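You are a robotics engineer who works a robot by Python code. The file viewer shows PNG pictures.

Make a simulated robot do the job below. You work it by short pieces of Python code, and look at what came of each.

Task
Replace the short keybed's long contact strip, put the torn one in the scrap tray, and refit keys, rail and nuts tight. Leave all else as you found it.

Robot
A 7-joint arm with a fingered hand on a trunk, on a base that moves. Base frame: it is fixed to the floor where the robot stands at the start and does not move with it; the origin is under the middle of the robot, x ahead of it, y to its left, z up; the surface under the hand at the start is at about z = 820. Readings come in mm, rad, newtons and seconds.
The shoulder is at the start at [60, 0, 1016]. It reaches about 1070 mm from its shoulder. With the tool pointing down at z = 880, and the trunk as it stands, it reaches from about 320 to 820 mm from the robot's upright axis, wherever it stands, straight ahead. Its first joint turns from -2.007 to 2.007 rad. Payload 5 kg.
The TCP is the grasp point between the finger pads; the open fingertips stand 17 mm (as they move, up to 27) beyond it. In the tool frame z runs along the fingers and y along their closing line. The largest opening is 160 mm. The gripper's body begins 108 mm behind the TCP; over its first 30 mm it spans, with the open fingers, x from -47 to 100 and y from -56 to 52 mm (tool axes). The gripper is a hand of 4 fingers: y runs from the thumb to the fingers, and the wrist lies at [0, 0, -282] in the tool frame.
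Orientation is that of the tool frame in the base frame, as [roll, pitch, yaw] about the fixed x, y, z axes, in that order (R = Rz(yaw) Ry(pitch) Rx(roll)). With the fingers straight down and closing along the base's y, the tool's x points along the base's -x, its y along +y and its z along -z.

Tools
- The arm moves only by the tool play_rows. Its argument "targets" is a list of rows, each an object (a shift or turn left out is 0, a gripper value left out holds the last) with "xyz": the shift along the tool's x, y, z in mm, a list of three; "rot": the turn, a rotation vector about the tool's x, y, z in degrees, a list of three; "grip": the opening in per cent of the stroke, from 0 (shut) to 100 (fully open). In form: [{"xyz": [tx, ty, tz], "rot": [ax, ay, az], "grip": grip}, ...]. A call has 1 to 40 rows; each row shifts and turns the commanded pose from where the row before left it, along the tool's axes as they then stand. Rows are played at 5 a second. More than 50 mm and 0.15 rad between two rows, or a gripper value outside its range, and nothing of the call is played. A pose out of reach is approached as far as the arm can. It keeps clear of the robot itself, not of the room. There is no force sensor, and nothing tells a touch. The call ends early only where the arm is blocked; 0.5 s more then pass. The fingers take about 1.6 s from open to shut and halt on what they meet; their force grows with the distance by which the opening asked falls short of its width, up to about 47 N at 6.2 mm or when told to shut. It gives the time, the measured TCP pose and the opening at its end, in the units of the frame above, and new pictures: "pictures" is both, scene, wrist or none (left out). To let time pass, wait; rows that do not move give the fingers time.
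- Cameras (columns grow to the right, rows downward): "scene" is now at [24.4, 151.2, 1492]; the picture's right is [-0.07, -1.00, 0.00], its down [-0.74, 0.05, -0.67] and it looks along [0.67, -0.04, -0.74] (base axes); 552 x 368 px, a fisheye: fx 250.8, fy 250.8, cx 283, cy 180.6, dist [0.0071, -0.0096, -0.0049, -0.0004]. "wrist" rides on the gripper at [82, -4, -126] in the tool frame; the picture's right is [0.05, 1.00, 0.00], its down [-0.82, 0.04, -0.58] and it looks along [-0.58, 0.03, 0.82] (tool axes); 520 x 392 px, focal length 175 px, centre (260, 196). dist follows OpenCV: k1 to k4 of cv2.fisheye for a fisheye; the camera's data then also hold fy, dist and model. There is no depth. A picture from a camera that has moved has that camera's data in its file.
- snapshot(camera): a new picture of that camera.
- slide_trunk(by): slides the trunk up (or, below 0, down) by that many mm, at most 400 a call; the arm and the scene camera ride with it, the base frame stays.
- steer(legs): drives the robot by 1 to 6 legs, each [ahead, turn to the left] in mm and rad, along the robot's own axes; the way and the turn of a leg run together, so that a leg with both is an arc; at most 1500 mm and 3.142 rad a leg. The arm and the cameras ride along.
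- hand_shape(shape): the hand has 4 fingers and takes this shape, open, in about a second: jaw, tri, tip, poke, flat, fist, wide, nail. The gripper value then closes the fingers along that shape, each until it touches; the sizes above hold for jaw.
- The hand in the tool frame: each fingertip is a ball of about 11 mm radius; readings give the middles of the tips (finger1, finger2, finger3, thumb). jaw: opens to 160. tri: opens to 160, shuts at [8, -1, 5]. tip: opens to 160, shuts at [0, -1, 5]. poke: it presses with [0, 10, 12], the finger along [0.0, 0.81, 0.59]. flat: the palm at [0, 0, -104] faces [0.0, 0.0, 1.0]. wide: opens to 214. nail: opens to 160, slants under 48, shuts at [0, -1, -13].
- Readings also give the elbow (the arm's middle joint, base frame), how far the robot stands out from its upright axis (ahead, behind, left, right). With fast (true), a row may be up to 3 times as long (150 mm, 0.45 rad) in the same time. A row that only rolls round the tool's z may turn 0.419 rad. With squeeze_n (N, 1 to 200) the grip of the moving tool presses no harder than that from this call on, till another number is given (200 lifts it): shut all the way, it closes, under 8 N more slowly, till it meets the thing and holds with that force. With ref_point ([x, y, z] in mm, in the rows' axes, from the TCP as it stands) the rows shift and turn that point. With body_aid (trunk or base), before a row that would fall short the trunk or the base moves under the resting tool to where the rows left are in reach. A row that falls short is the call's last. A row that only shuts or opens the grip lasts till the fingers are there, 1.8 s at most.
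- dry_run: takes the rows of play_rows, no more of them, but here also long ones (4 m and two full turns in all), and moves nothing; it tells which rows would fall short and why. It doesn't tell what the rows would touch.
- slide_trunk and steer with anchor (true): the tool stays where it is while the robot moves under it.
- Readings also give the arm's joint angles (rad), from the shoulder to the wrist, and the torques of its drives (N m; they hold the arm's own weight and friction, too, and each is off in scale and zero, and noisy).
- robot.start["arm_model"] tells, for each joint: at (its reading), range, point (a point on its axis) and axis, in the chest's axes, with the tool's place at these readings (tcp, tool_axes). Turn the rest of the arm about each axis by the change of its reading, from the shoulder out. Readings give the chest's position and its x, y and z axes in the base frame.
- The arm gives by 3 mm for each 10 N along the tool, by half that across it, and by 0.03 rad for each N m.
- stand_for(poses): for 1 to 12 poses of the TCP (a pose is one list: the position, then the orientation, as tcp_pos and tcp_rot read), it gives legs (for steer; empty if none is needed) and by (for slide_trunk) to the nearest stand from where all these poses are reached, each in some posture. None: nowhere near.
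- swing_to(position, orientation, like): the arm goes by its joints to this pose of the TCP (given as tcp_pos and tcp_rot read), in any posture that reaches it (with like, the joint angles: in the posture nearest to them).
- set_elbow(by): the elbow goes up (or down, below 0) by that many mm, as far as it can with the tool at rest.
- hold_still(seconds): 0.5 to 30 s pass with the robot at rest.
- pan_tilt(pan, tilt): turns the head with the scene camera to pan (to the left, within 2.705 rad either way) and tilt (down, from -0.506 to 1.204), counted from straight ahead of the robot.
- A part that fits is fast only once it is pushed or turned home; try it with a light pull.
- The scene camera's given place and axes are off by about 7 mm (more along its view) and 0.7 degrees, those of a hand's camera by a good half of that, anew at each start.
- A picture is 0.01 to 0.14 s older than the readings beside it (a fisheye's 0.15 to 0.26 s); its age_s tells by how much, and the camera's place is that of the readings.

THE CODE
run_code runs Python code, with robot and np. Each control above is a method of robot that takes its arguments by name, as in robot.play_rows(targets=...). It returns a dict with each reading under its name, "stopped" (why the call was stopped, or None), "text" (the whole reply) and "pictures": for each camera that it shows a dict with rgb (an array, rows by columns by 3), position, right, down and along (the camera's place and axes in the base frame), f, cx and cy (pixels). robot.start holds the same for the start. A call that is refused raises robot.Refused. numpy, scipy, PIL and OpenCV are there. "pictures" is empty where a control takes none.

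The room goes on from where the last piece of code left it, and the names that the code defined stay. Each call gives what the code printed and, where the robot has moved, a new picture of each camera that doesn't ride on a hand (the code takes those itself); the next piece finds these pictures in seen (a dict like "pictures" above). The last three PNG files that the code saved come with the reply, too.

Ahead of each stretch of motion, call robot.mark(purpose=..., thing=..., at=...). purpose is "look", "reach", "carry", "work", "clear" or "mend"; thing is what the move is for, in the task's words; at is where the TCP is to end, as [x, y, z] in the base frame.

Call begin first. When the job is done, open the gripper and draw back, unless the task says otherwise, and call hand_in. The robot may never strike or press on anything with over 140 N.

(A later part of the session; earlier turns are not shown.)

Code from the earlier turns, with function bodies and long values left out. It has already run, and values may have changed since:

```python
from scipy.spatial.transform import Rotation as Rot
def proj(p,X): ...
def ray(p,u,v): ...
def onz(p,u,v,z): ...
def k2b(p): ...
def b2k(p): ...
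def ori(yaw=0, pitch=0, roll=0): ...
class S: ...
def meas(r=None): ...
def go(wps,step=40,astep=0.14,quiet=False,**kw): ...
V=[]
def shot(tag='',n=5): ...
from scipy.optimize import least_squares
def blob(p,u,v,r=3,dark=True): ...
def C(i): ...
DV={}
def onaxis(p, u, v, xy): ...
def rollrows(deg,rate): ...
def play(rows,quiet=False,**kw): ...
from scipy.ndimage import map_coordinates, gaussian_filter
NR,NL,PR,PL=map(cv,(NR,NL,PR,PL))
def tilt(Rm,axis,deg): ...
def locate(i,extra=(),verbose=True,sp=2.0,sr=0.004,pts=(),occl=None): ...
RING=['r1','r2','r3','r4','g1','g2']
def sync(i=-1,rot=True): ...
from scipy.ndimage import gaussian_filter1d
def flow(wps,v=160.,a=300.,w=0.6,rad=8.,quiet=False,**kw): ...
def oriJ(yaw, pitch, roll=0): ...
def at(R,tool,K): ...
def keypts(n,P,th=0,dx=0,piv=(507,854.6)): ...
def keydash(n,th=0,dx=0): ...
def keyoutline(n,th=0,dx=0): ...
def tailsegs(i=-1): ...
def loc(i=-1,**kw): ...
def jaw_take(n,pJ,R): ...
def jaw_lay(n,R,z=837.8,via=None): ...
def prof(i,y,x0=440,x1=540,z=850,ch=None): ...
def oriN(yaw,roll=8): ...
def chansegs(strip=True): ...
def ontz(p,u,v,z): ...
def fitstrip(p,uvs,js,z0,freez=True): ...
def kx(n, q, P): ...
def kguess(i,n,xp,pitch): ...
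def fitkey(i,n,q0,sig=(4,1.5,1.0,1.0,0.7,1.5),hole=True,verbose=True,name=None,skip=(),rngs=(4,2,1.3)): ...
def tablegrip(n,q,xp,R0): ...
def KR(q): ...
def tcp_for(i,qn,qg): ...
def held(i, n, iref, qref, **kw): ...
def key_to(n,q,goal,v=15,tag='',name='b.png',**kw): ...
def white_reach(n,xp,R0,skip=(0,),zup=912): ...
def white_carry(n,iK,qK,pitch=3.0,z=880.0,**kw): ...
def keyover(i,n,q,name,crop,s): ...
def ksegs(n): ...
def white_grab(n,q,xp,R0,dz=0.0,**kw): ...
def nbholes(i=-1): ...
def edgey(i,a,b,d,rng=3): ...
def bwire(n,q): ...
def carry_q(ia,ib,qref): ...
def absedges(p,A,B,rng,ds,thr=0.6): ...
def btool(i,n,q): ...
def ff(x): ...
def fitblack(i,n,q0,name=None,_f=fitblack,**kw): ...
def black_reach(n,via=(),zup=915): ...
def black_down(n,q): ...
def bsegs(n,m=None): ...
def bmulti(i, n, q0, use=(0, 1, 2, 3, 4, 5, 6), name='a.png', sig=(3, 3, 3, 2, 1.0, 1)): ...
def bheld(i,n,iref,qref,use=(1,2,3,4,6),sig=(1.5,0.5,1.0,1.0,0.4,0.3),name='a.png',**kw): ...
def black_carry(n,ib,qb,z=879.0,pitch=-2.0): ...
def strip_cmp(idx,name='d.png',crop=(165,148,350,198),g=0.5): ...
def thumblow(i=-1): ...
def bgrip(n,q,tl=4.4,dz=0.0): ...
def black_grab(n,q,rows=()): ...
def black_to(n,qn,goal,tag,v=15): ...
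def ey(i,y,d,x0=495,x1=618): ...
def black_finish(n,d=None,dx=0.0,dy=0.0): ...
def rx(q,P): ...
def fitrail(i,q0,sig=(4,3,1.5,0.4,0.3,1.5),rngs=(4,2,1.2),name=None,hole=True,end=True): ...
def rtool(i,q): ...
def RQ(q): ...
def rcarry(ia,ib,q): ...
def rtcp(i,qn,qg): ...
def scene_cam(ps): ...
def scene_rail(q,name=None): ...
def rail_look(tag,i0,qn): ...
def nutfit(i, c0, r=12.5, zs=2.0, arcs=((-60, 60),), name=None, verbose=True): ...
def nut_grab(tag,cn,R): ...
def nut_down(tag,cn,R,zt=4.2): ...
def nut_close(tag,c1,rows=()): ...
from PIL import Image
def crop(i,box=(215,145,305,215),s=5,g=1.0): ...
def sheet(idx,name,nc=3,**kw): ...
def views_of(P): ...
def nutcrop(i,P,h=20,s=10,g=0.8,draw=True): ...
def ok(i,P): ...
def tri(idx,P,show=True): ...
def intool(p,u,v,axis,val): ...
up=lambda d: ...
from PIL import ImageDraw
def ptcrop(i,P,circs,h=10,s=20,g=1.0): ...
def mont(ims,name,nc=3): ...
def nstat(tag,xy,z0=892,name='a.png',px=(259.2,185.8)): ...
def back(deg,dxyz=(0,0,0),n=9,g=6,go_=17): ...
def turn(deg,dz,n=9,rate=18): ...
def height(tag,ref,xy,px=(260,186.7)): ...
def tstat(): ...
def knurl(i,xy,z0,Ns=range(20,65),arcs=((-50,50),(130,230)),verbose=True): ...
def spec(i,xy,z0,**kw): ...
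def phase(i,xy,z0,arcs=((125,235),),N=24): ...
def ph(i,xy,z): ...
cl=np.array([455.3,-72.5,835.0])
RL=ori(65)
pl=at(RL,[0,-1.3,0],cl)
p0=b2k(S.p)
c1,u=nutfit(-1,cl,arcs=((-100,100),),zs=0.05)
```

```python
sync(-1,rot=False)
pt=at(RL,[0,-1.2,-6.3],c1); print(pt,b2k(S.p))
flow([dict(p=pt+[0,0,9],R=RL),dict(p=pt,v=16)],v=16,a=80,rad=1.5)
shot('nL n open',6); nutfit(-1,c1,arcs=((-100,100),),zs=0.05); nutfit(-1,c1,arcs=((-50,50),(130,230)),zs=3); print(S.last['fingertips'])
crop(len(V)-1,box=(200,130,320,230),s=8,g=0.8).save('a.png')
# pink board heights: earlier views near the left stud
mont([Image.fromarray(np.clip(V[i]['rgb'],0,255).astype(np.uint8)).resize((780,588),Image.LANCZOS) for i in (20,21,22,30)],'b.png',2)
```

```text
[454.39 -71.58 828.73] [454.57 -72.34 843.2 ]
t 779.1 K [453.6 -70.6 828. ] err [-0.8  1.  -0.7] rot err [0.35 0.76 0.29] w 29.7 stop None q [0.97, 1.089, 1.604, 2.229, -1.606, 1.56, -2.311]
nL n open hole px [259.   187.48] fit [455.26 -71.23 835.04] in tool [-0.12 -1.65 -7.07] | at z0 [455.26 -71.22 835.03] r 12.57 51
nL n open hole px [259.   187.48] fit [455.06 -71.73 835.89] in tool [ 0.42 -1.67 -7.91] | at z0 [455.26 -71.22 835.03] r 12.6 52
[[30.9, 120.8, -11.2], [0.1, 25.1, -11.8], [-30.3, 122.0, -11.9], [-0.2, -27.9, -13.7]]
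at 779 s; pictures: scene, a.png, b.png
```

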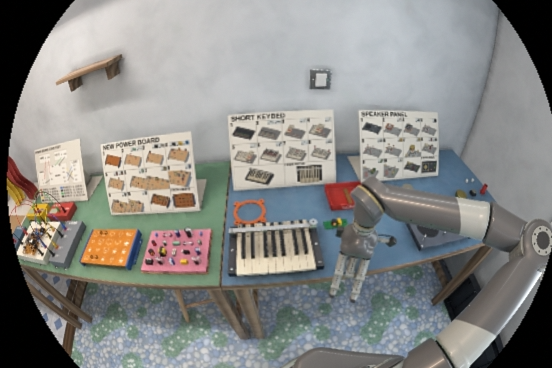

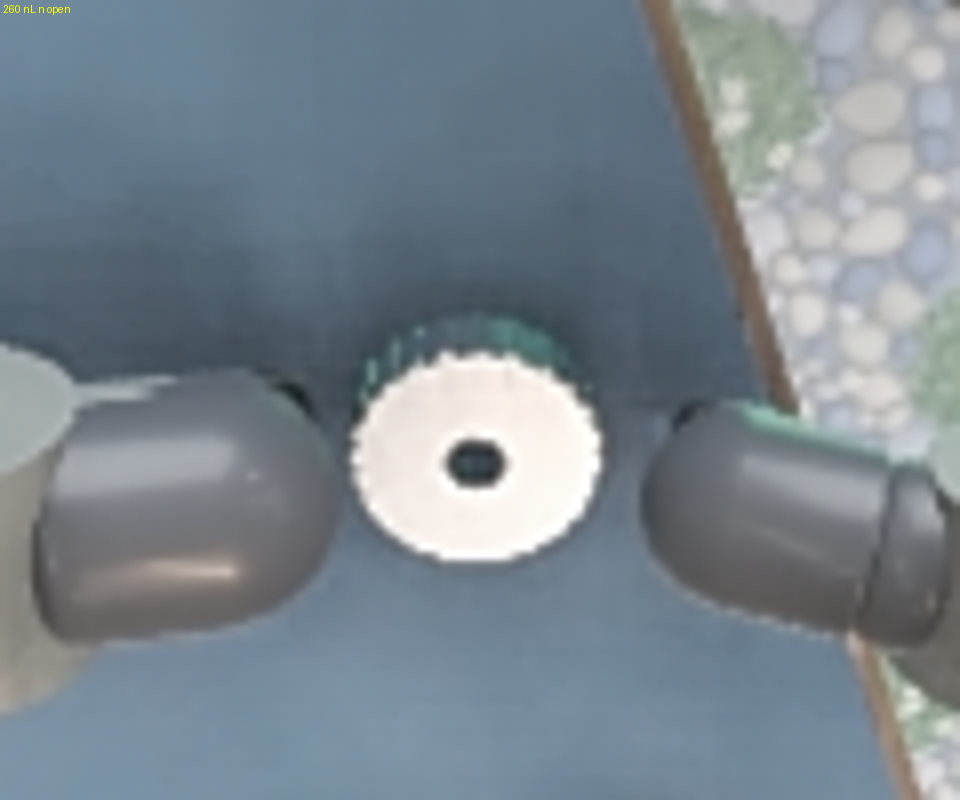

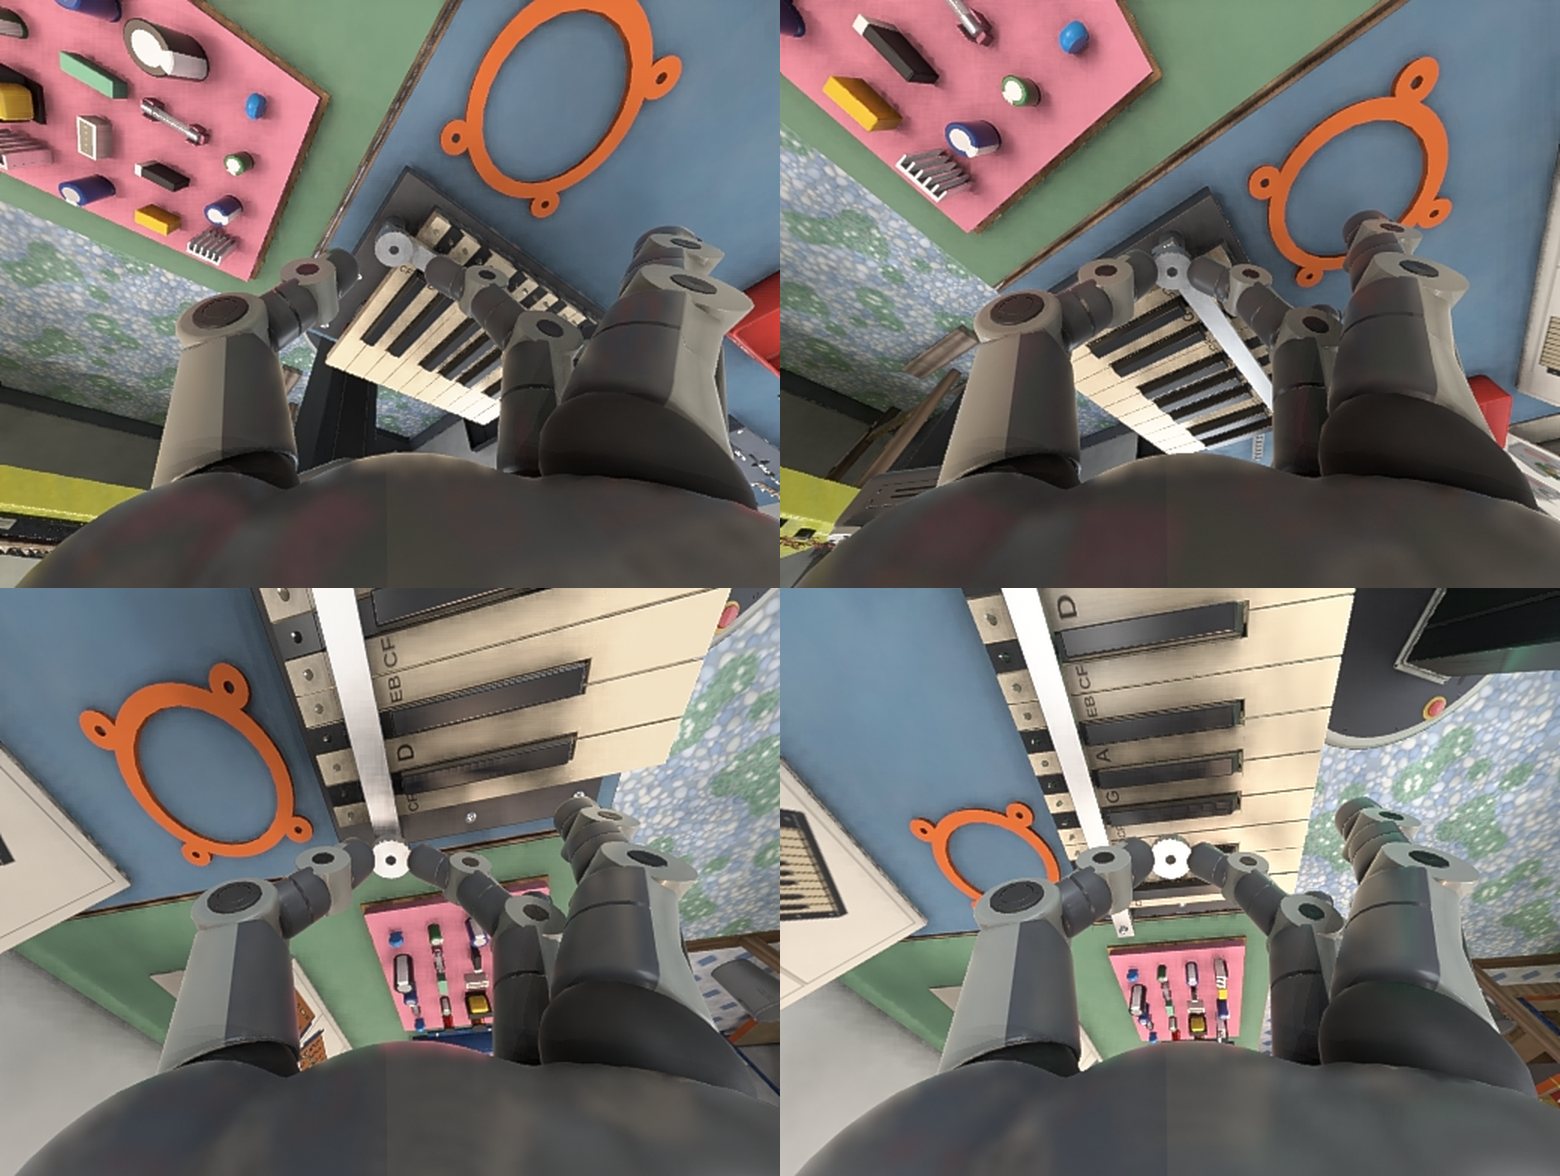

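```python
def tri2(obs):
    A=np.zeros((3,3)); b=np.zeros(3)
    for i,u in obs:
        p=C(i); d=ray(p,*u); d=d/np.linalg.norm(d); M=np.eye(3)-np.outer(d,d); A+=M; b+=M@p['position']
    X=np.linalg.solve(A,b); return b2k(X).round(1),[np.round(proj(C(i),X)-u,1) for i,u in obs]
for nme,a,b_ in (('blue',(170,71.3),(194.7,26.7)),('green',(155.3,109.3),(156.7,61.3)),('bluecap',(144,142),(121.3,93.3)),('sink',(136.7,168.7),(94.7,120)),('corner',(213.5,64.5),(247.5,46.5))):
    print(nme,tri2([(20,np.array(a)),(21,np.array(b_))]))
robot.mark(purpose='carry',thing='left nut',at=list(k2b([NL[0],NL[1],886])))
play([{'grip':3},up(2),up(4),up(2)],squeeze_n=6)
shot('nL n up',6); print(S.last['fingertips']); nutfit(-1,c1+[0,0,8],arcs=((-40,40),(140,220)),zs=3)
crop(len(V)-1,box=(200,130,320,230),s=8,g=0.8).save('a.png')
```

```text
blue (array([603.8, 409.1, 818.5]), [array([0.5, 1. ]), array([-0.1, -1.5])])
green (array([569. , 402.9, 846.4]), [array([0.4, 1.5]), array([ 0.3, -2.1])])
bluecap (array([541.7, 396.7, 871.2]), [array([-0.4,  1.8]), array([ 1.6, -1.9])])
sink (array([516.7, 392.8, 883.4]), [array([-0.7,  1. ]), array([ 1.7, -0.8])])
corner (array([633.5, 375.7, 806.2]), [array([-0., -0.]), array([-0.,  0.])])
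t 780.8 K [452.6 -71.5 835.2] err [-1.8  0.1 -1.5] rot err [0.35 0.76 0.29] w 16.7 stop None q [0.977, 1.079, 1.62, 2.224, -1.59, 1.571, -2.323]
[[30.5, 107.8, -1.1], [0.0, 18.1, -11.3], [-30.1, 102.8, 1.0], [0.0, -21.0, -14.0]]
nL n up hole px [259.93 188.12] fit [453.28 -72.68 844.55] in tool [ 0.78 -0.93 -9.37] | at z0 [453.63 -71.75 843.03] r 12.65 42
at 781 s; pictures: scene, a.png
```

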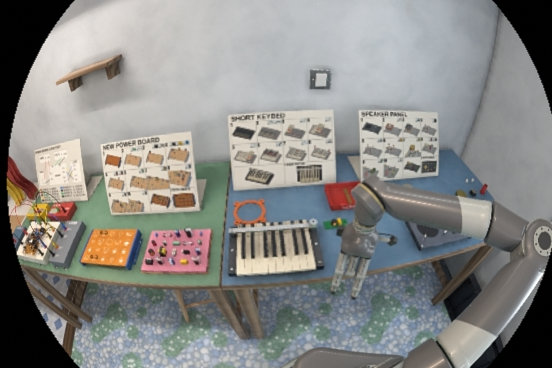

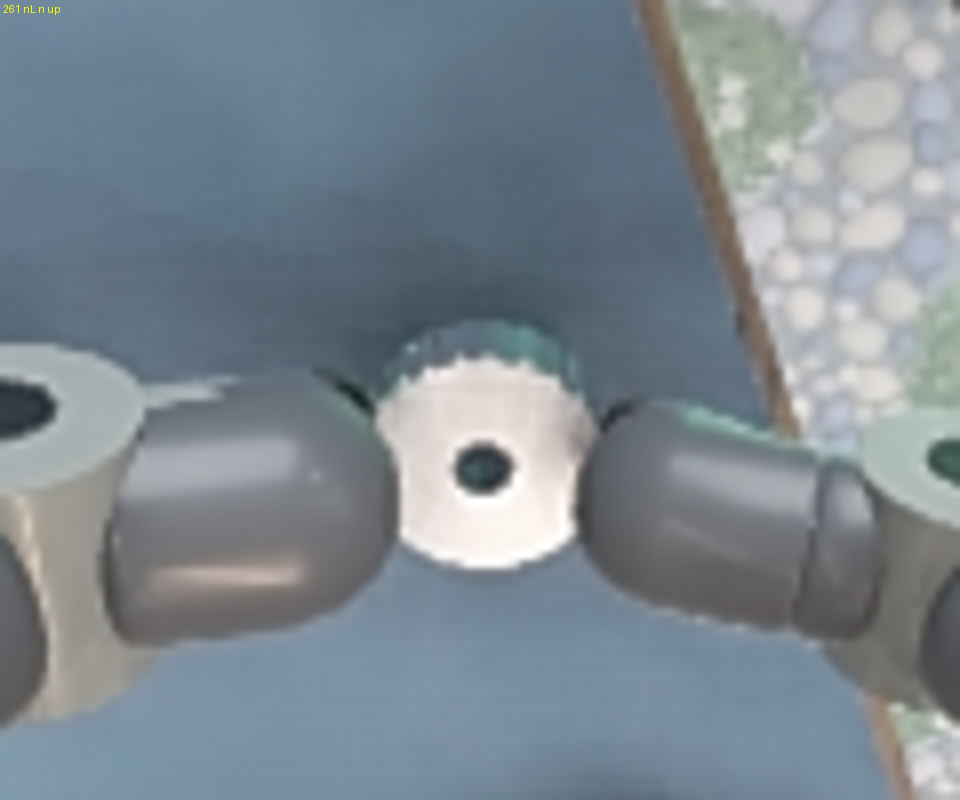

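```python
NT=np.array([-0.5,-0.9,-7.4])
S.p=meas()[0]
ph_=at(RL,NT,[NL[0],NL[1],919]); print(ph_)
p0=b2k(S.p)
flow([dict(p=[p0[0]+3,p0[1]+2,900],R=RL,v=100),dict(p=[p0[0]+25,p0[1]+60,922]),dict(p=ph_+[-10,-30,8]),dict(p=ph_,v=60)],v=150,a=220,rad=10)
shot('nL hover',6); print(S.last['fingertips'])
locate(-1,pts=RING)
p=C(-1); cH,u=nutfit(-1,b2k(p['tp']+p['tR']@NT),arcs=((-40,40),(140,220)),zs=1)
cs=[(np.r_[NL[:2],881.3],2.9),(np.r_[NL[:2],875],2.9)]
mont([crop(len(V)-1,box=(225,150,295,210),s=8,g=1.0).resize((560,480)),ptcrop(len(V)-1,np.r_[NL[:2],879],cs,h=10,s=24,g=1.5)],'a.png',2)
Image.fromarray(np.clip(V[-1]['rgb'],0,255).astype(np.uint8)).resize((1040,784),Image.LANCZOS).save('w.png')
```

```text
[591.69 286.27 911.6 ]
t 786.3 K [591.2 284.9 913.7] err [-0.5 -1.4  2.1] rot err [0.75 0.39 0.24] w 14.5 stop None q [-0.122, 1.03, 1.377, 1.424, -1.545, 1.777, -2.145]
[[29.8, 107.8, -2.3], [-0.7, 17.6, -11.5], [-30.2, 94.1, 4.5], [0.0, -21.0, -14.0]]
nL hover 68 3 res 0.13 tcp [592.23 283.39 914.56] d [ 1.04 -1.49  0.86] [ 0.57 -0.09 -0.04]
nL hover hole px [261.11 187.4 ] fit [590.59 278.91 928.47] in tool [  4.49  -0.19 -14.01] | at z0 [592.11 283.02 921.95] r 13.26 42
at 786 s; pictures: scene, a.png, w.png
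```

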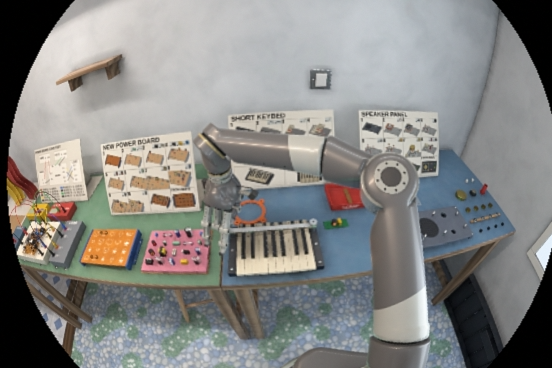

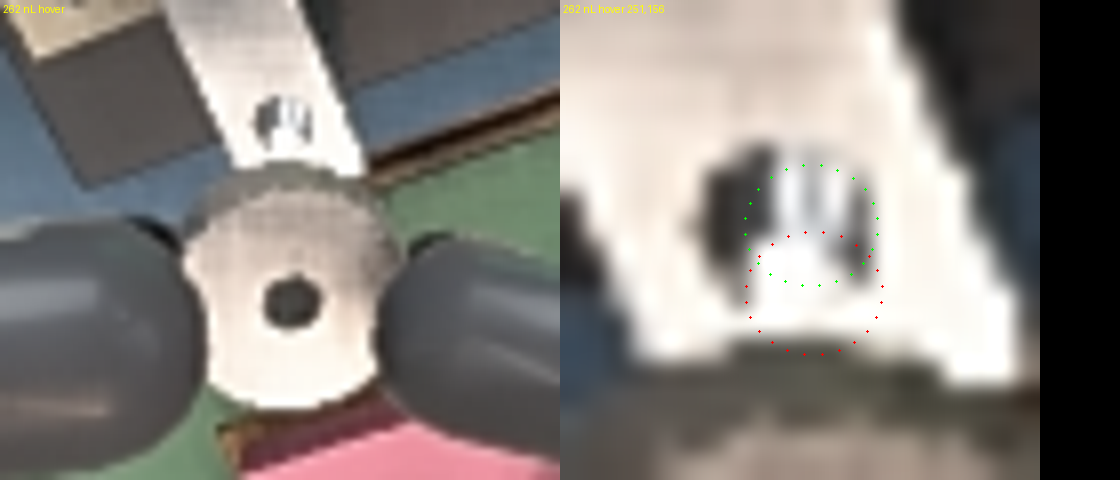

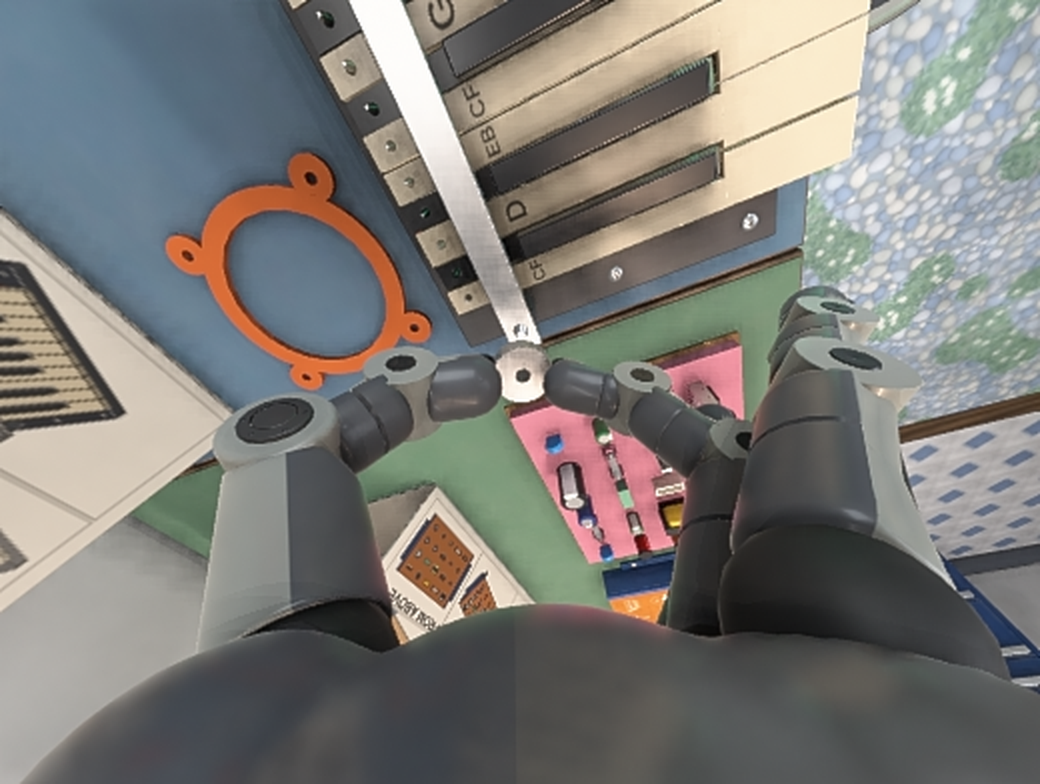

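```python
def tproj(p,X): return proj(p,p['tp']+np.atleast_2d(X)@p['tR'].T)
def ring(x,r,d,ang):
    Rm=Rot.from_rotvec([x[3],x[4],0],degrees=True).as_matrix(); a=np.radians(ang)
    return x[:3]+np.c_[r*np.cos(a),r*np.sin(a),np.full(len(a),d)]@Rm.T
def nutcrop2(i,xs,box=(240,162,280,205),s=14,g=1.3,h=8.3):
    p=C(i); im=crop(i,box=box,s=s,g=g); d=ImageDraw.Draw(im)
    for x,col in zip(xs,((255,0,0),(0,255,0))):
        x=np.array(x,float)
        for r,dd,ang in ((12.5,0,np.arange(0,360,7.5)),(3,0,np.arange(0,360,30)),(12.5,h,np.arange(-70,71,7.5))):
            for w in tproj(p,ring(x,r,dd,ang)):
                a,b=(w[0]-box[0]+0.5)*s,(w[1]-box[1]+0.5)*s; d.ellipse((a-1.2,b-1.2,a+1.2,b+1.2),fill=col)
    return im
def hole_pose(i,z,tx=0,ty=0):
    p=C(i); u=blob(p,260,187.5,5); u=blob(p,*u,5); return np.r_[intool(p,*u,2,z),tx,ty]
shot('nL hover2',8)
mont([nutcrop2(260,[hole_pose(260,-7.1)]),nutcrop2(261,[hole_pose(261,-7.3)]),nutcrop2(263,[hole_pose(263,-7.3),hole_pose(263,-7.3,0,-8)])],'a.png',3)
print(hole_pose(260,-7.1),hole_pose(261,-7.3),hole_pose(262,-7.3),hole_pose(263,-7.3))
```

```text
[-0.1  -1.65 -7.1   0.    0.  ] [-0.56 -0.87 -7.3   0.    0.  ] [ 0.18  0.06 -7.3   0.    0.  ] [ 0.18  0.06 -7.3   0.    0.  ]
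at 786 s; pictures: a.png
```

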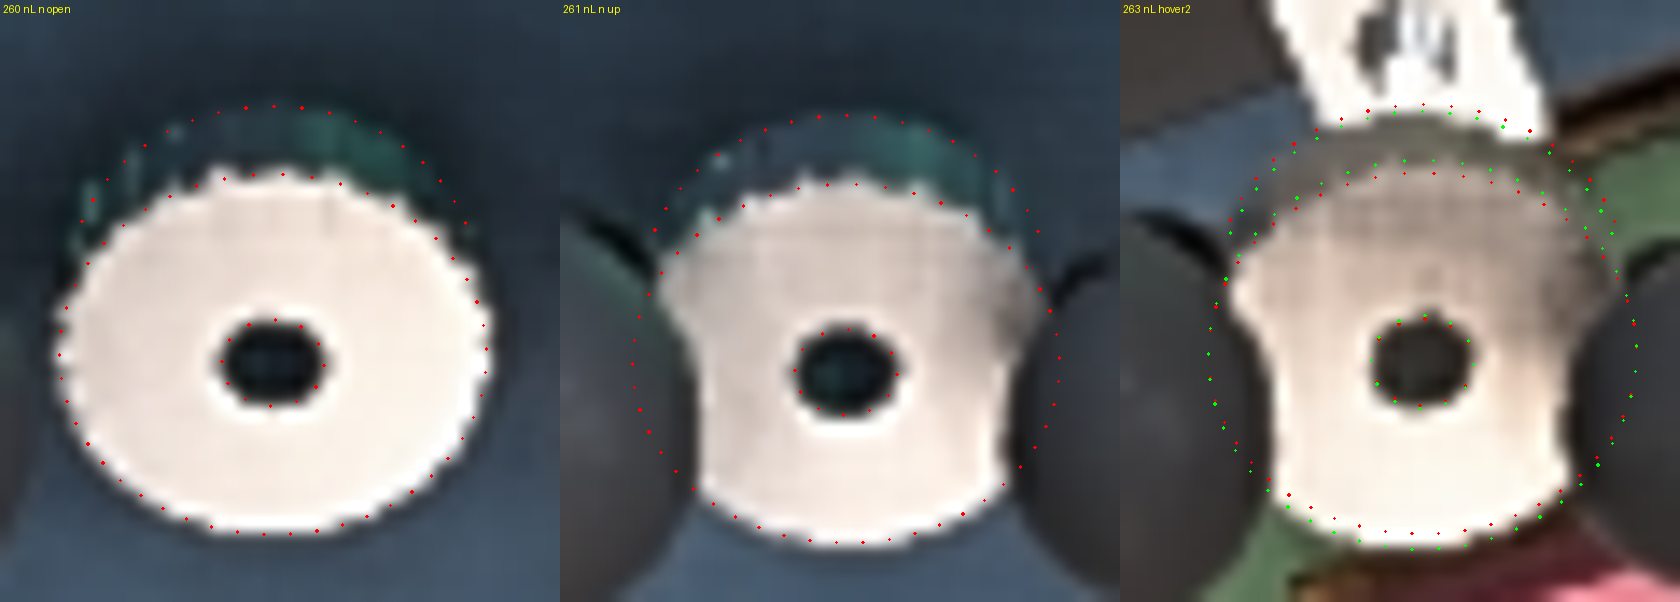

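```python
def posefit(i,x0,h=8.3,verbose=True,zs=0.7):
    p=C(i); rgb=p['rgb'].astype(float); u=blob(p,*tproj(p,np.array(x0[:3]))[0],5); u=np.array(blob(p,*u,5)); x=np.array(x0,float)
    segs=((12.5,0,np.arange(140,221,4)),(12.5,0,np.arange(-52,53,4)),(12.5,h,np.arange(-56,57,4)))
    for rng in (1.6,1.0):
        E=[]
        for k,(r,dd,ang) in enumerate(segs):
            P=tproj(p,ring(x,r,dd,ang)); T=tproj(p,ring(x,r,dd,ang+1))-P; Nn=np.c_[T[:,1],-T[:,0]]; Nn/=np.linalg.norm(Nn,axis=1)[:,None]
            for a,w,nn in zip(ang,P,Nn):
                ts=np.arange(-rng-0.3,rng+0.31,0.05); uv=w+np.outer(ts,nn)
                pr=np.stack([map_coordinates(rgb[...,c],uv[:,::-1].T,order=3) for c in range(3)],1); gr=np.linalg.norm(np.gradient(gaussian_filter1d(pr,4,axis=0),axis=0),axis=1)
                j=np.argmax(gr[6:-6])+6
                if 6<j<len(ts)-7 and gr[j]>0.45: E.append((k,a,uv[j],nn))
        def f(y):
            o=[((tproj(p,ring(y,*segs[k][:2],np.array([a])))[0]-w)@nn)/0.3 for k,a,w,nn in E]
            return np.r_[o,(tproj(p,y[:3])[0]-u)/0.08,(y[2]-x0[2])/zs]
        s=least_squares(f,x,loss='soft_l1'); x=s.x
    if verbose: print(i,V[i]['tag'],x.round(2),[sum(e[0]==k for e in E) for k in range(3)],'bottom',ring(x,0,13.3,np.array([0.]))[0].round(2))
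    return x
x260=posefit(260,hole_pose(260,-7.1)); x261=posefit(261,hole_pose(261,-7.3)); x262=posefit(262,hole_pose(262,-7.3,0,-7)); x263=posefit(263,hole_pose(263,-7.3,0,-7))
posefit(240,hole_pose(240,-6)); posefit(235,np.r_[-0.6,-1.5,-3.9,4.3,0]); posefit(236,np.r_[-0.6,-1.5,-3.9,4.3,0])
mont([nutcrop2(261,[x261]),nutcrop2(263,[x263])],'a.png',2)
```

```text
260 nL n open [ 0.21 -1.65 -7.53  1.44 -0.02] [21, 27, 28] bottom [ 0.2  -1.99  5.76]
261 nL n up [-0.3  -0.92 -7.65 -1.17 -1.16] [21, 27, 29] bottom [-0.57 -0.65  5.64]
262 nL hover [-0.22  0.08 -6.9   5.15 -6.32] [21, 27, 29] bottom [-1.68 -1.12  6.26]
263 nL hover2 [-0.21  0.08 -6.92  5.14 -6.35] [21, 27, 29] bottom [-1.68 -1.11  6.25]
240 nR g1 [ 1.99 -0.99 -9.1   1.87  1.05] [21, 27, 27] bottom [ 2.23 -1.42  4.19]
235 nR hover [ 0.19 -1.48 -4.95  4.57  1.5 ] [21, 26, 26] bottom [ 0.53 -2.54  8.3 ]
236 nR tip [ 0.54 -1.57 -5.51  5.15  1.67] [21, 27, 29] bottom [ 0.93 -2.77  7.73]
at 786 s; pictures: a.png
```

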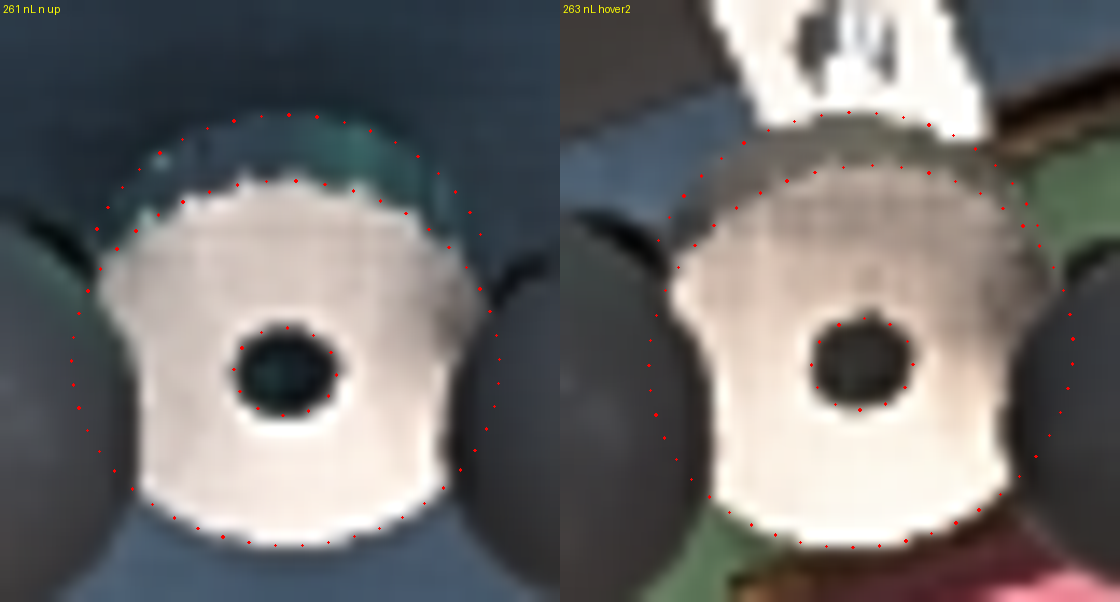

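```python
for nme,a,b_,c_ in (('blue',(170,71.3),(194.7,26.7),(277,221)),('green',(155.3,109.3),(156.7,61.3),(302,218.5))):
    print(nme,tri2([(20,np.array(a)),(21,np.array(b_)),(262,np.array(c_))]))
print('corner',tri2([(20,np.array((213.5,64.5))),(21,np.array((247.5,46.5))),(262,np.array((255.5,209.5)))]))
p=C(262)
for z in (881.3,): print('stud by ray',b2k(onz(p,251+(808-560)/24-0.5,156+285/24-0.5,z)).round(2))
print('base by ray',b2k(onz(p,251+(812-560)/24-0.5,156+205/24-0.5,875)).round(2),NL)
DV[263]=DV[262].copy(); sync(262)
Rm=Rot.from_rotvec([4.6,-6.8,0],degrees=True).as_matrix(); RT=RL@Rm.T
NTop=np.array([-0.1,0.08,-7.0]); NB=NTop+13.3*Rm[:,2]
SL=np.array([NL[0],NL[1]-0.2])
pt=at(RT,NB,[SL[0],SL[1],885.0]); print(pt,b2k(S.p))
flow([dict(p=pt+[0,0,9],R=RT),dict(p=pt,v=15)],v=20,a=80,w=0.2,rad=1.5)
shot('nL tip',6); print(S.last['fingertips']); locate(-1,pts=RING); p=C(-1); i=len(V)-1
x=posefit(i,hole_pose(i,-7.0,4.6,-6.8)); top=hole_pose(i,-7.0)[:3]; Rm2=Rot.from_rotvec([x[3]-0.5,x[4]-0.5,0],degrees=True).as_matrix()
print('top',top.round(2),b2k(p['tp']+p['tR']@top).round(2),'bottom',b2k(p['tp']+p['tR']@(top+13.3*Rm2[:,2])).round(2))
nutcrop2(i,[x]).save('a.png')
```

```text
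blue (array([609.4, 400.6, 845. ]), [array([-0.3,  1.2]), array([ 3. , -1.4]), array([0.9, 0.2])])
green (array([572.4, 400.2, 854.4]), [array([0.2, 1.5]), array([ 1.2, -1.9]), array([0.3, 0.1])])
corner (array([635.1, 371.5, 836.1]), [array([-1.9,  0.5]), array([2.5, 0.1]), array([ 0.1, -0.3])])
stud by ray [592.79 285.84 881.3 ]
base by ray [592.32 285.4  875.  ] [592.72 286.34]
[591.89 285.51 891.38] [592.23 283.39 914.56]
t 788.5 K [591.5 287.8 892.1] err [-0.4  2.2  0.7] rot err [-0.45  0.33  0.17] w 14.5 stop None q [-0.257, 1.066, 1.258, 1.257, -1.559, 1.948, -2.293]
[[29.8, 107.8, -2.3], [-0.7, 17.6, -11.5], [-30.2, 94.1, 4.5], [0.0, -21.0, -14.0]]
nL tip 69 2 res 0.1 tcp [590.93 286.47 891.68] d [-0.56 -1.28 -0.42] [ 0.12 -0.19  0.13]
264 nL tip [-0.1   0.01 -6.98  6.89 -6.3 ] [21, 26, 28] bottom [-1.56 -1.59  6.15]
top [-0.12  0.05 -7.  ] [591.8  287.16 898.59] bottom [592.15 286.91 885.3 ]
at 788 s; pictures: scene, a.png
```

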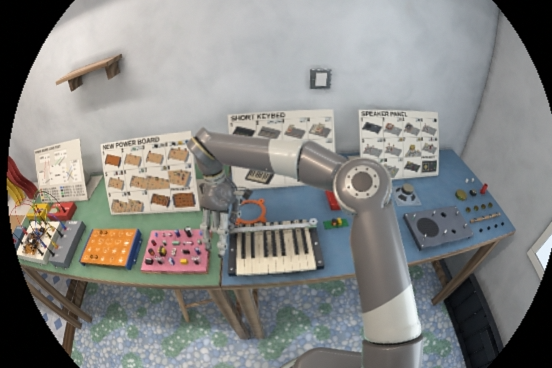

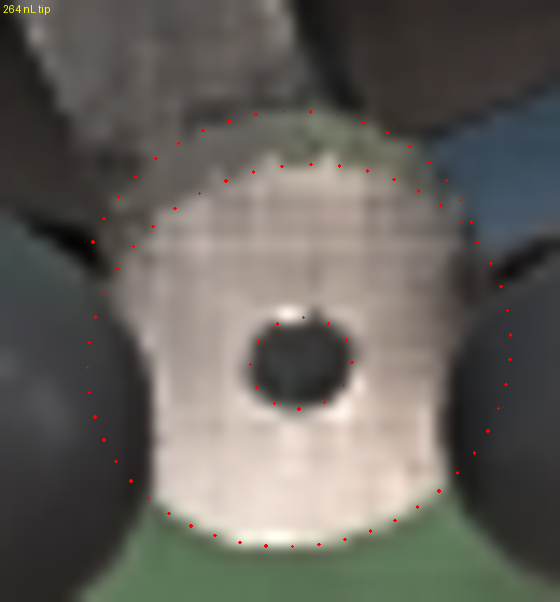

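```python
sync(-1,rot=False)
p0=b2k(S.p); d=np.array([0.7,-0.9,0])
flow([dict(p=p0+d+[0,0,-2],R=RT),dict(p=p0+d+[0,0,-7.6],v=7)],v=7,a=60,rad=1)
shot('nL on',4); print(S.last['fingertips']); locate(-1,pts=RING); p=C(-1); i=len(V)-1
u=blob(p,261,187.4,5); u=blob(p,*u,5); print(u,onaxis(p,*u,NL).round(2))
x=posefit(i,hole_pose(i,-7.0,4.6,-6.8)); top=hole_pose(i,-7.0)[:3]
print('top',top.round(2),b2k(p['tp']+p['tR']@top).round(2))
nutcrop2(i,[x],box=(230,155,290,210),s=12).save('a.png')
```

```text
t 790.0 K [592.6 286.6 886.4] err [0.9 1.  2.3] rot err [-0.38  0.05  0.14] w 15.5 stop None q [-0.253, 1.072, 1.255, 1.265, -1.557, 1.932, -2.283]
[[29.8, 107.8, -2.3], [0.1, 18.6, -11.5], [-30.2, 94.1, 4.5], [0.0, -21.0, -14.0]]
nL on 68 2 res 0.12 tcp [591.58 285.19 886.77] d [-0.98 -1.42  0.37] [-0.   -0.07  0.13]
(np.float64(260.4962257602707), np.float64(186.21156999696325)) [592.8  286.33 890.03]
265 nL on [ 0.84 -0.44 -6.63  6.03 -6.77] [21, 24, 29] bottom [-0.73 -1.83  6.5 ]
top [ 1.12 -0.49 -7.  ] [592.41 284.54 893.79]
at 790 s; pictures: scene, a.png
```

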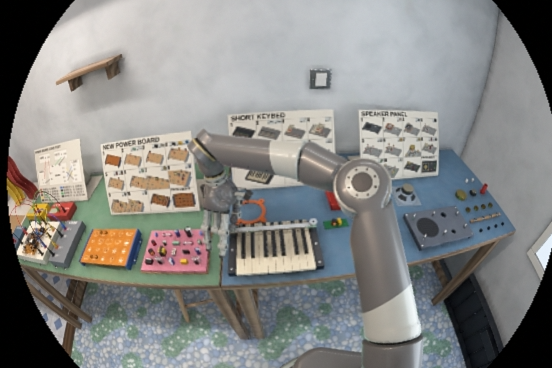

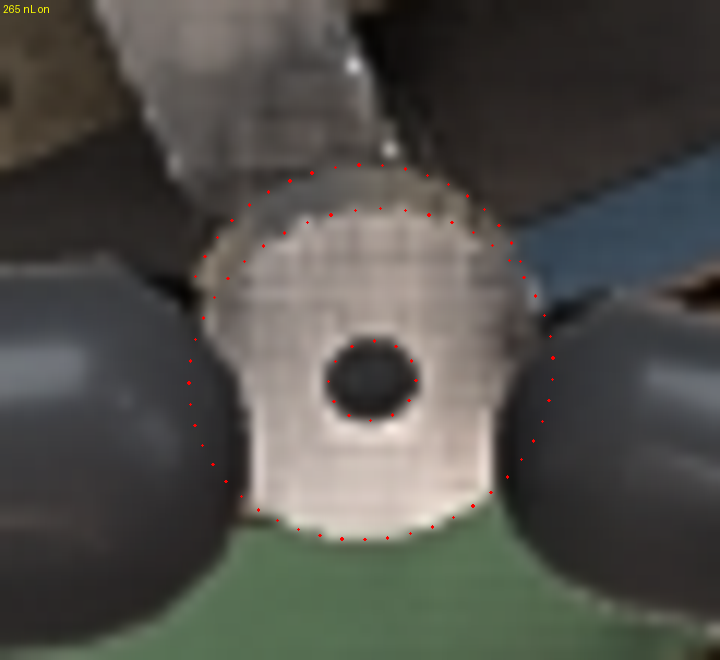

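```python
iOn=len(V)-1; uOn=np.array(u)
def spin(deg,piv,dz=0,step=8.0):
    c=b2k(S.p+S.R@piv); n=int(np.ceil(abs(deg)/step))+1; w=np.ones(n); w[0]=w[-1]=0.5; w=np.cumsum(w)/w.sum(); wps=[]
    for t in w:
        R=tilt(S.R,[0,0,1],deg*t); wps.append(dict(p=at(R,piv,c+[0,0,dz*t]),R=R))
    return go(wps,astep=0.149)
robot.mark(purpose='work',thing='left nut',at=list(k2b([NL[0],NL[1],885])))
spin(-100,np.array([0.5,-0.5,-6.0]),-0.2)
shot('nL on2',4); print(S.last['fingertips']); locate(-1,pts=RING); p=C(-1); i=len(V)-1
u=blob(p,260.5,186.4,5); u=np.array(blob(p,*u,5)); print(u,onaxis(p,*u,NL).round(2)); print(tri2([(iOn,uOn),(i,u)]))
x=posefit(i,hole_pose(i,-6.0,4.6,-6.8))
nutcrop2(i,[x],box=(230,155,290,210),s=12).save('a.png')
```

```text
t 793.2 K [593.5 287.7 885.4] err [0.5 1.4 1.5] rot err [-0.76  0.21  0.23] w 15.6 stop None q [-0.061, 1.098, 1.401, 1.457, -1.478, 1.665, -0.375]
[[29.8, 107.8, -2.3], [0.1, 18.6, -11.5], [-30.2, 94.1, 4.5], [0.0, -21.0, -14.0]]
nL on2 103 3 res 0.13 tcp [592.77 286.5  886.04] d [-0.71 -1.16  0.64] [ 0.27 -0.06  0.39]
[260.5  186.71] [592.4  285.6  892.94]
(array([592.7, 285.4, 892.1]), [array([-0.1,  0.1]), array([-0.1, -0.1])])
266 nL on2 [ 1.26 -0.51 -7.97  3.39 -4.07] [21, 27, 28] bottom [ 0.32 -1.3   5.27]
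at 793 s; pictures: scene, a.png
```

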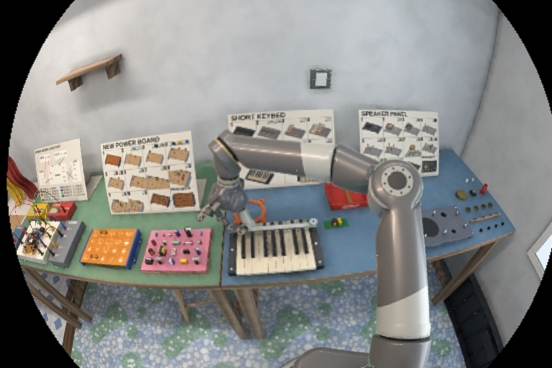

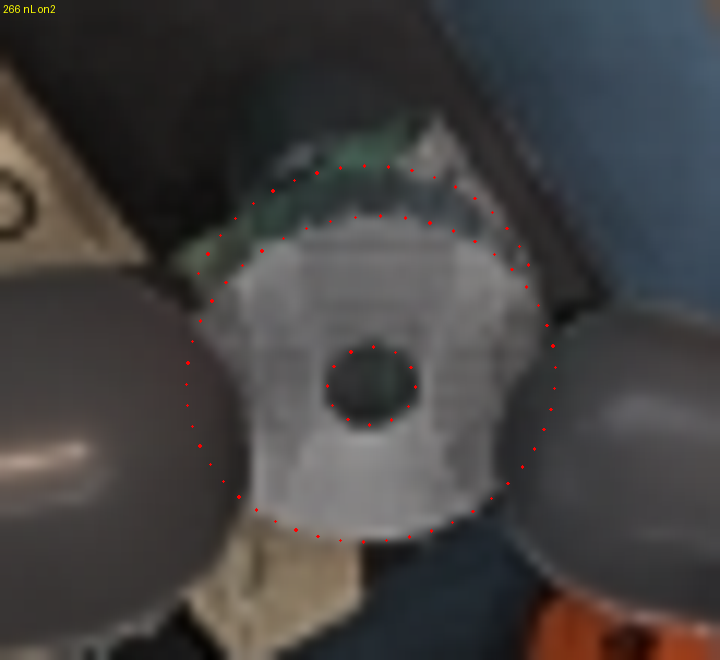

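```python
spin(-105,np.array([0.5,-0.5,-6.0]),-0.2)
SL=np.array([592.7,285.9])
play([{'grip':18}],quiet=True)
# level the hand during the first rows of the wind-back
go([dict(p=[SL[0],SL[1],885.0],R=ori(-128))],astep=0.13,quiet=True)
b=rollrows(193,22); b[0]['rot'][2]*=2; b[-1]['rot'][2]*=0.5; k=-193/sum(w['rot'][2] for w in b)
for w in b: w['rot'][2]*=k
print([round(w['rot'][2],1) for w in b])
play(b+[{'grip':6}],squeeze_n=9)
p,u=nstat('nL g1',SL,891.5,name='b.png',px=(260,187)); iGL=len(V)-1; ph(iGL,SL,891.5)
```

```text
t 796.4 K [593.9 287.3 885.1] err [0.5 2.6 1.4] rot err [-0.46  0.1   0.43] w 15.2 stop None q [-0.084, 1.002, 1.36, 1.595, -1.595, 1.58, 1.637]
[-17.2, -21.4, -21.4, -21.4, -21.4, -21.4, -21.4, -21.4, -21.4, -4.3]
t 802.5 K [592.5 286.4 885.3] err [-0.2  0.5  0.3] rot err [-0.61  0.18 -0.05] w 16.8 stop None q [-0.143, 1.045, 1.332, 1.447, -1.546, 1.728, -2.098]
nL g1 57 2 res 0.13 tcp [591.54 285.75 885.37] d [-0.95 -0.67  0.07] [ 0.54 -0.28  0.06]
hole px [259.31 186.85] nut(NT) [592.56 285.84 892.77] onaxis [593.05 285.75 890.68] tips [0.4, 18.0, -12.3] [-0.7, -21.8, -13.8]
267 nL g1 yaw 65.0 amp 3.28 nut angle 3.4 rel hand 13.4 | far 1.22 3.8 13.8
at 802 s; pictures: scene, b.png
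```

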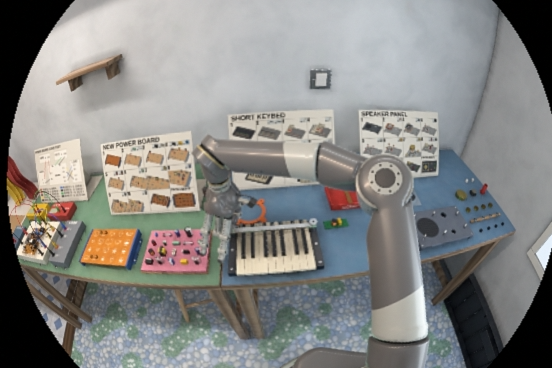

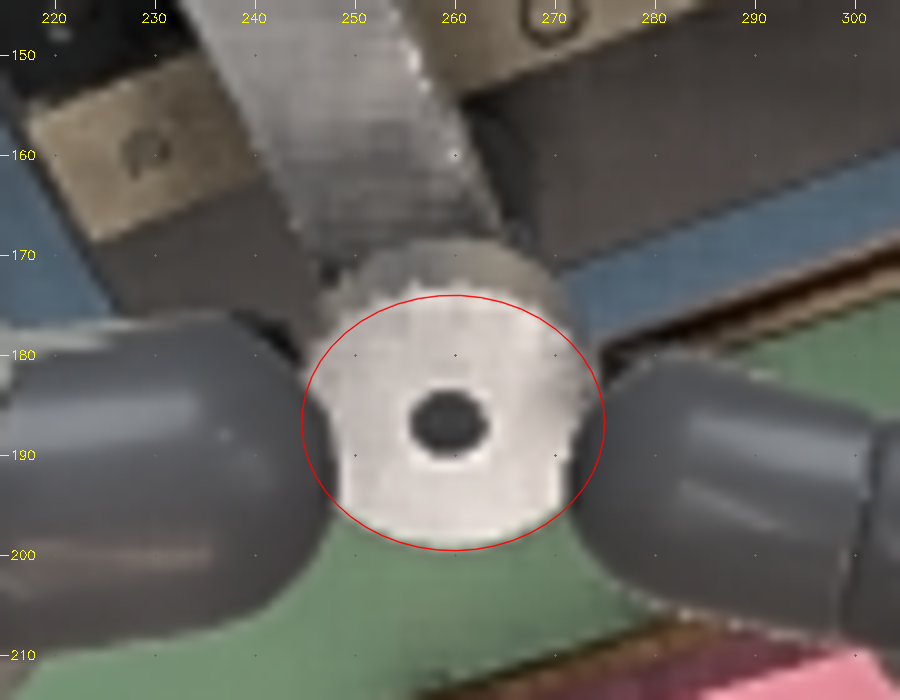

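```python
for k in range(3):
    turn(-202.5,-0.65); tstat()
    back(202.5); z,t=height('nL g',iGL,SL,px=(259.5,187)); ph(len(V)-1,SL,z)
crop(len(V)-1,box=(215,145,305,215),s=8,g=0.8).save('a.png')
```

```text
t 805.5 K [594.  285.6 885. ] err [ 1.3 -0.3  0.7] rot err [-0.71  0.13 -0.45] w 15.5 stop None q [-0.15, 1.035, 1.312, 1.438, -1.529, 1.721, 1.433]
   tips [-0.2, 18.1, -11.1] [-0.7, -21.8, -13.8] tq 0.24
nL g t 810.4 px [259.12 186.72] loc top [592.79 285.86 890.07] tcp [591.41 286.49 883.88] | rel top [593.09 285.74 890.18] tcp [591.61 286.2  884.36] 0.2 tips [-0.6, 17.0, -12.6] [-0.7, -21.8, -13.8]
268 nL g yaw 65.2 amp 3.42 nut angle 10.6 rel hand 5.4 | far 1.16 12.3 7.1
t 813.4 K [592.1 285.2 882.6] err [-0.6 -0.7 -1.1] rot err [-0.42  0.32 -0.22] w 14.9 stop None q [-0.145, 1.042, 1.319, 1.443, -1.532, 1.719, 1.433]
   tips [0.4, 17.4, -11.4] [-0.1, -20.6, -13.7] tq 0.19
nL g t 818.3 px [259.27 186.24] loc top [592.9  285.82 889.51] tcp [591.68 286.63 883.69] | rel top [593.12 285.73 889.54] tcp [591.79 286.31 884.19] 0.11 tips [0.4, 17.4, -11.4] [-0.3, -22.7, -13.8]
269 nL g yaw 65.2 amp 3.92 nut angle 4.1 rel hand 13.9 | far 1.49 5.1 14.9
t 821.3 K [593.8 285.4 884.3] err [ 1.1 -0.5  1.2] rot err [-0.5   0.24 -0.39] w 16.3 stop None q [-0.148, 1.038, 1.314, 1.438, -1.527, 1.719, 1.433]
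   tips [0.4, 17.4, -11.4] [0.0, -22.0, -13.6] tq 0.25
nL g t 826.0 px [258.89 186.45] loc top [592.85 285.84 889.03] tcp [591.34 286.78 882.87] | rel top [593.04 285.76 888.97] tcp [591.4  286.43 883.36] 0.22 tips [-0.1, 17.2, -12.4] [0.0, -22.0, -13.6]
270 nL g yaw 65.2 amp 4.08 nut angle 12.4 rel hand 7.2 | far 0.75 10.3 5.1
at 826 s; pictures: scene, a.png
```

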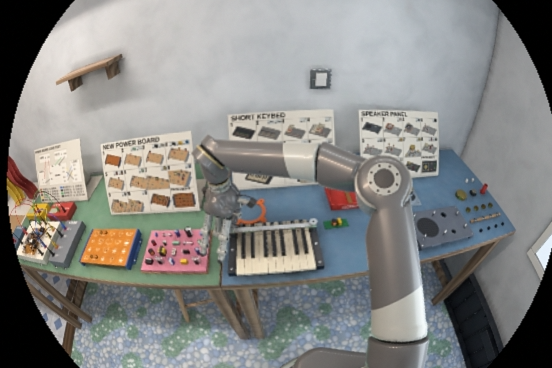

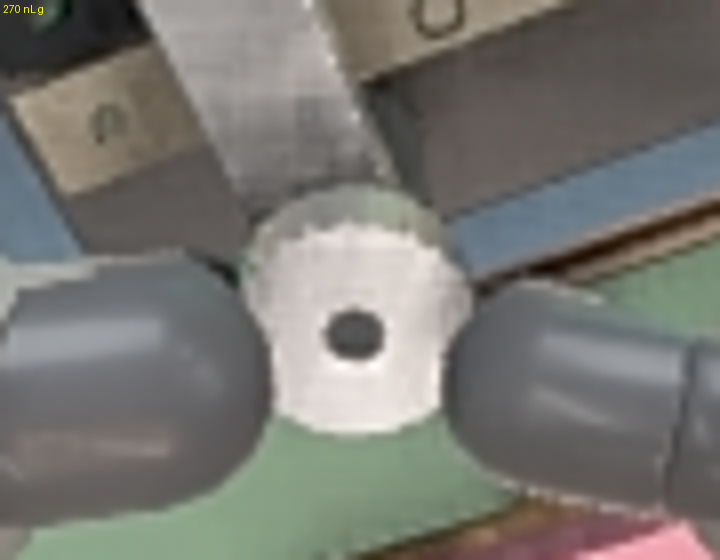

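```python
for k in range(3):
    turn(-202.5,-0.65); tstat()
    back(202.5); z,t=height('nL g',iGL,SL,px=(259.5,187)); ph(len(V)-1,SL,z)
crop(len(V)-1,box=(215,145,305,215),s=8,g=0.8).save('a.png')
```

```text
t 829.0 K [593.8 285.5 882. ] err [ 1.1 -0.4 -0.4] rot err [-0.59  0.   -0.33] w 14.7 stop None q [-0.147, 1.038, 1.316, 1.445, -1.532, 1.716, 1.44]
   tips [0.3, 18.3, -12.5] [0.3, -20.5, -14.0] tq 0.27
nL g t 833.9 px [259.22 186.24] loc top [592.62 285.93 888.47] tcp [591.34 286.67 882.82] | rel top [592.99 285.78 888.43] tcp [591.59 286.3  883.23] 0.22 tips [0.3, 18.3, -12.5] [-0.7, -23.0, -14.0]
271 nL g yaw 65.1 amp 3.95 nut angle 4.4 rel hand 14.3 | far 1.37 6.7 1.5
t 836.9 K [593.5 285.  883.4] err [ 0.8 -0.9  1.6] rot err [-0.42  0.16 -0.05] w 15.1 stop None q [-0.147, 1.042, 1.316, 1.442, -1.532, 1.719, 1.429]
   tips [0.1, 17.5, -11.5] [-0.5, -21.2, -13.4] tq 0.12
nL g t 841.8 px [259.73 186.17] loc top [592.52 285.97 888.01] tcp [591.73 286.84 881.98] | rel top [593.   285.78 887.79] tcp [592.1  286.43 882.2 ] 0.21 tips [0.0, 18.1, -11.3] [-0.6, -20.9, -13.7]
272 nL g yaw 65.0 amp 3.29 nut angle 13.5 rel hand 8.5 | far 0.88 12.2 7.1
t 844.8 K [592.5 285.5 881.2] err [-0.2 -0.4  0.1] rot err [-0.62  0.21 -0.1 ] w 14.8 stop None q [-0.145, 1.045, 1.319, 1.445, -1.538, 1.717, 1.436]
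   tips [-0.2, 16.9, -11.0] [-0.6, -20.9, -13.7] tq 0.24
nL g t 849.5 px [259.6  187.63] loc top [592.74 285.88 887.41] tcp [591.4  285.65 881.09] | rel top [593.06 285.75 887.26] tcp [591.65 285.4  881.19] 0.18 tips [0.3, 18.7, -12.5] [-0.1, -23.7, -13.8]
273 nL g yaw 65.0 amp 5.38 nut angle 6.4 rel hand 1.4 | far 1.28 8.6 3.6
at 849 s; pictures: scene, a.png
```

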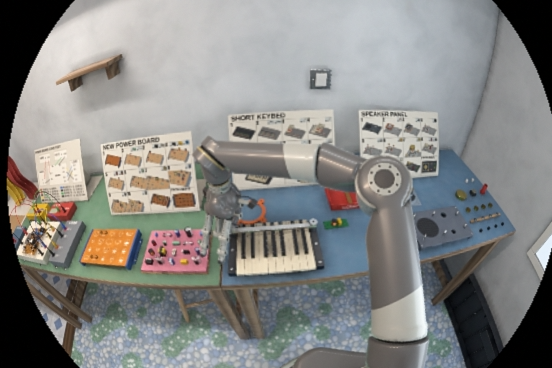

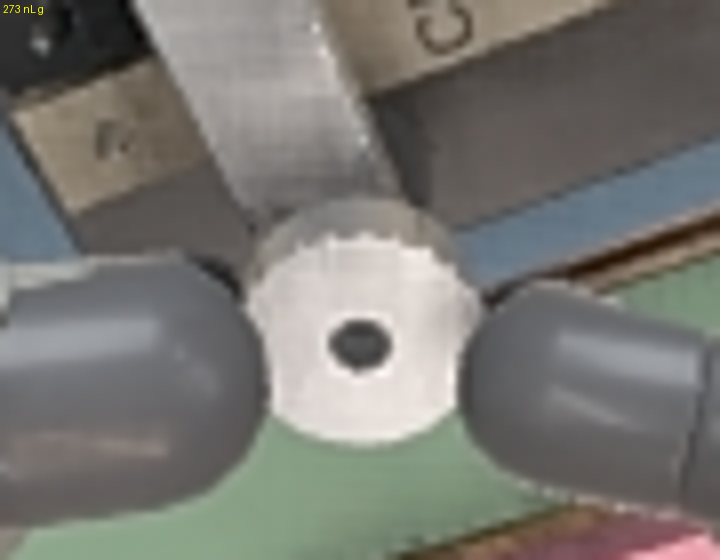

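```python
turn(-97.5,-0.25); tstat(); shot('nL e',8); locate(-1,pts=RING,verbose=False); ph(len(V)-1,SL,887)
turn(-52.5,-0.15); tstat(); shot('nL e',8); locate(-1,pts=RING,verbose=False); ph(len(V)-1,SL,887)
mont([crop(len(V)-k,box=(232,160,288,208),s=12,g=1.0) for k in (2,1)],'a.png',2)
```

```text
t 851.3 K [592.8 287.1 882. ] err [0.1 1.2 1.1] rot err [-0.57  0.02  0.43] w 15.7 stop None q [-0.148, 1.044, 1.318, 1.447, -1.536, 1.712, -0.4]
   tips [0.3, 18.7, -12.5] [-0.4, -20.8, -13.9] tq 0.25
274 nL e yaw -32.0 amp 3.52 nut angle 7.5 rel hand 9.5 | far 0.44 1.6 3.6
t 852.6 K [593.3 287.1 881.3] err [0.6 1.2 0.6] rot err [-0.58  0.04  0.16] w 16.0 stop None q [-0.147, 1.051, 1.325, 1.445, -1.55, 1.721, 0.518]
   tips [0.3, 18.7, -12.5] [-0.4, -20.8, -13.9] tq 0.3
275 nL e yaw -84.6 amp 4.85 nut angle 7.4 rel hand 2.0 | far 1.32 11.7 6.3
at 853 s; pictures: scene, a.png
```

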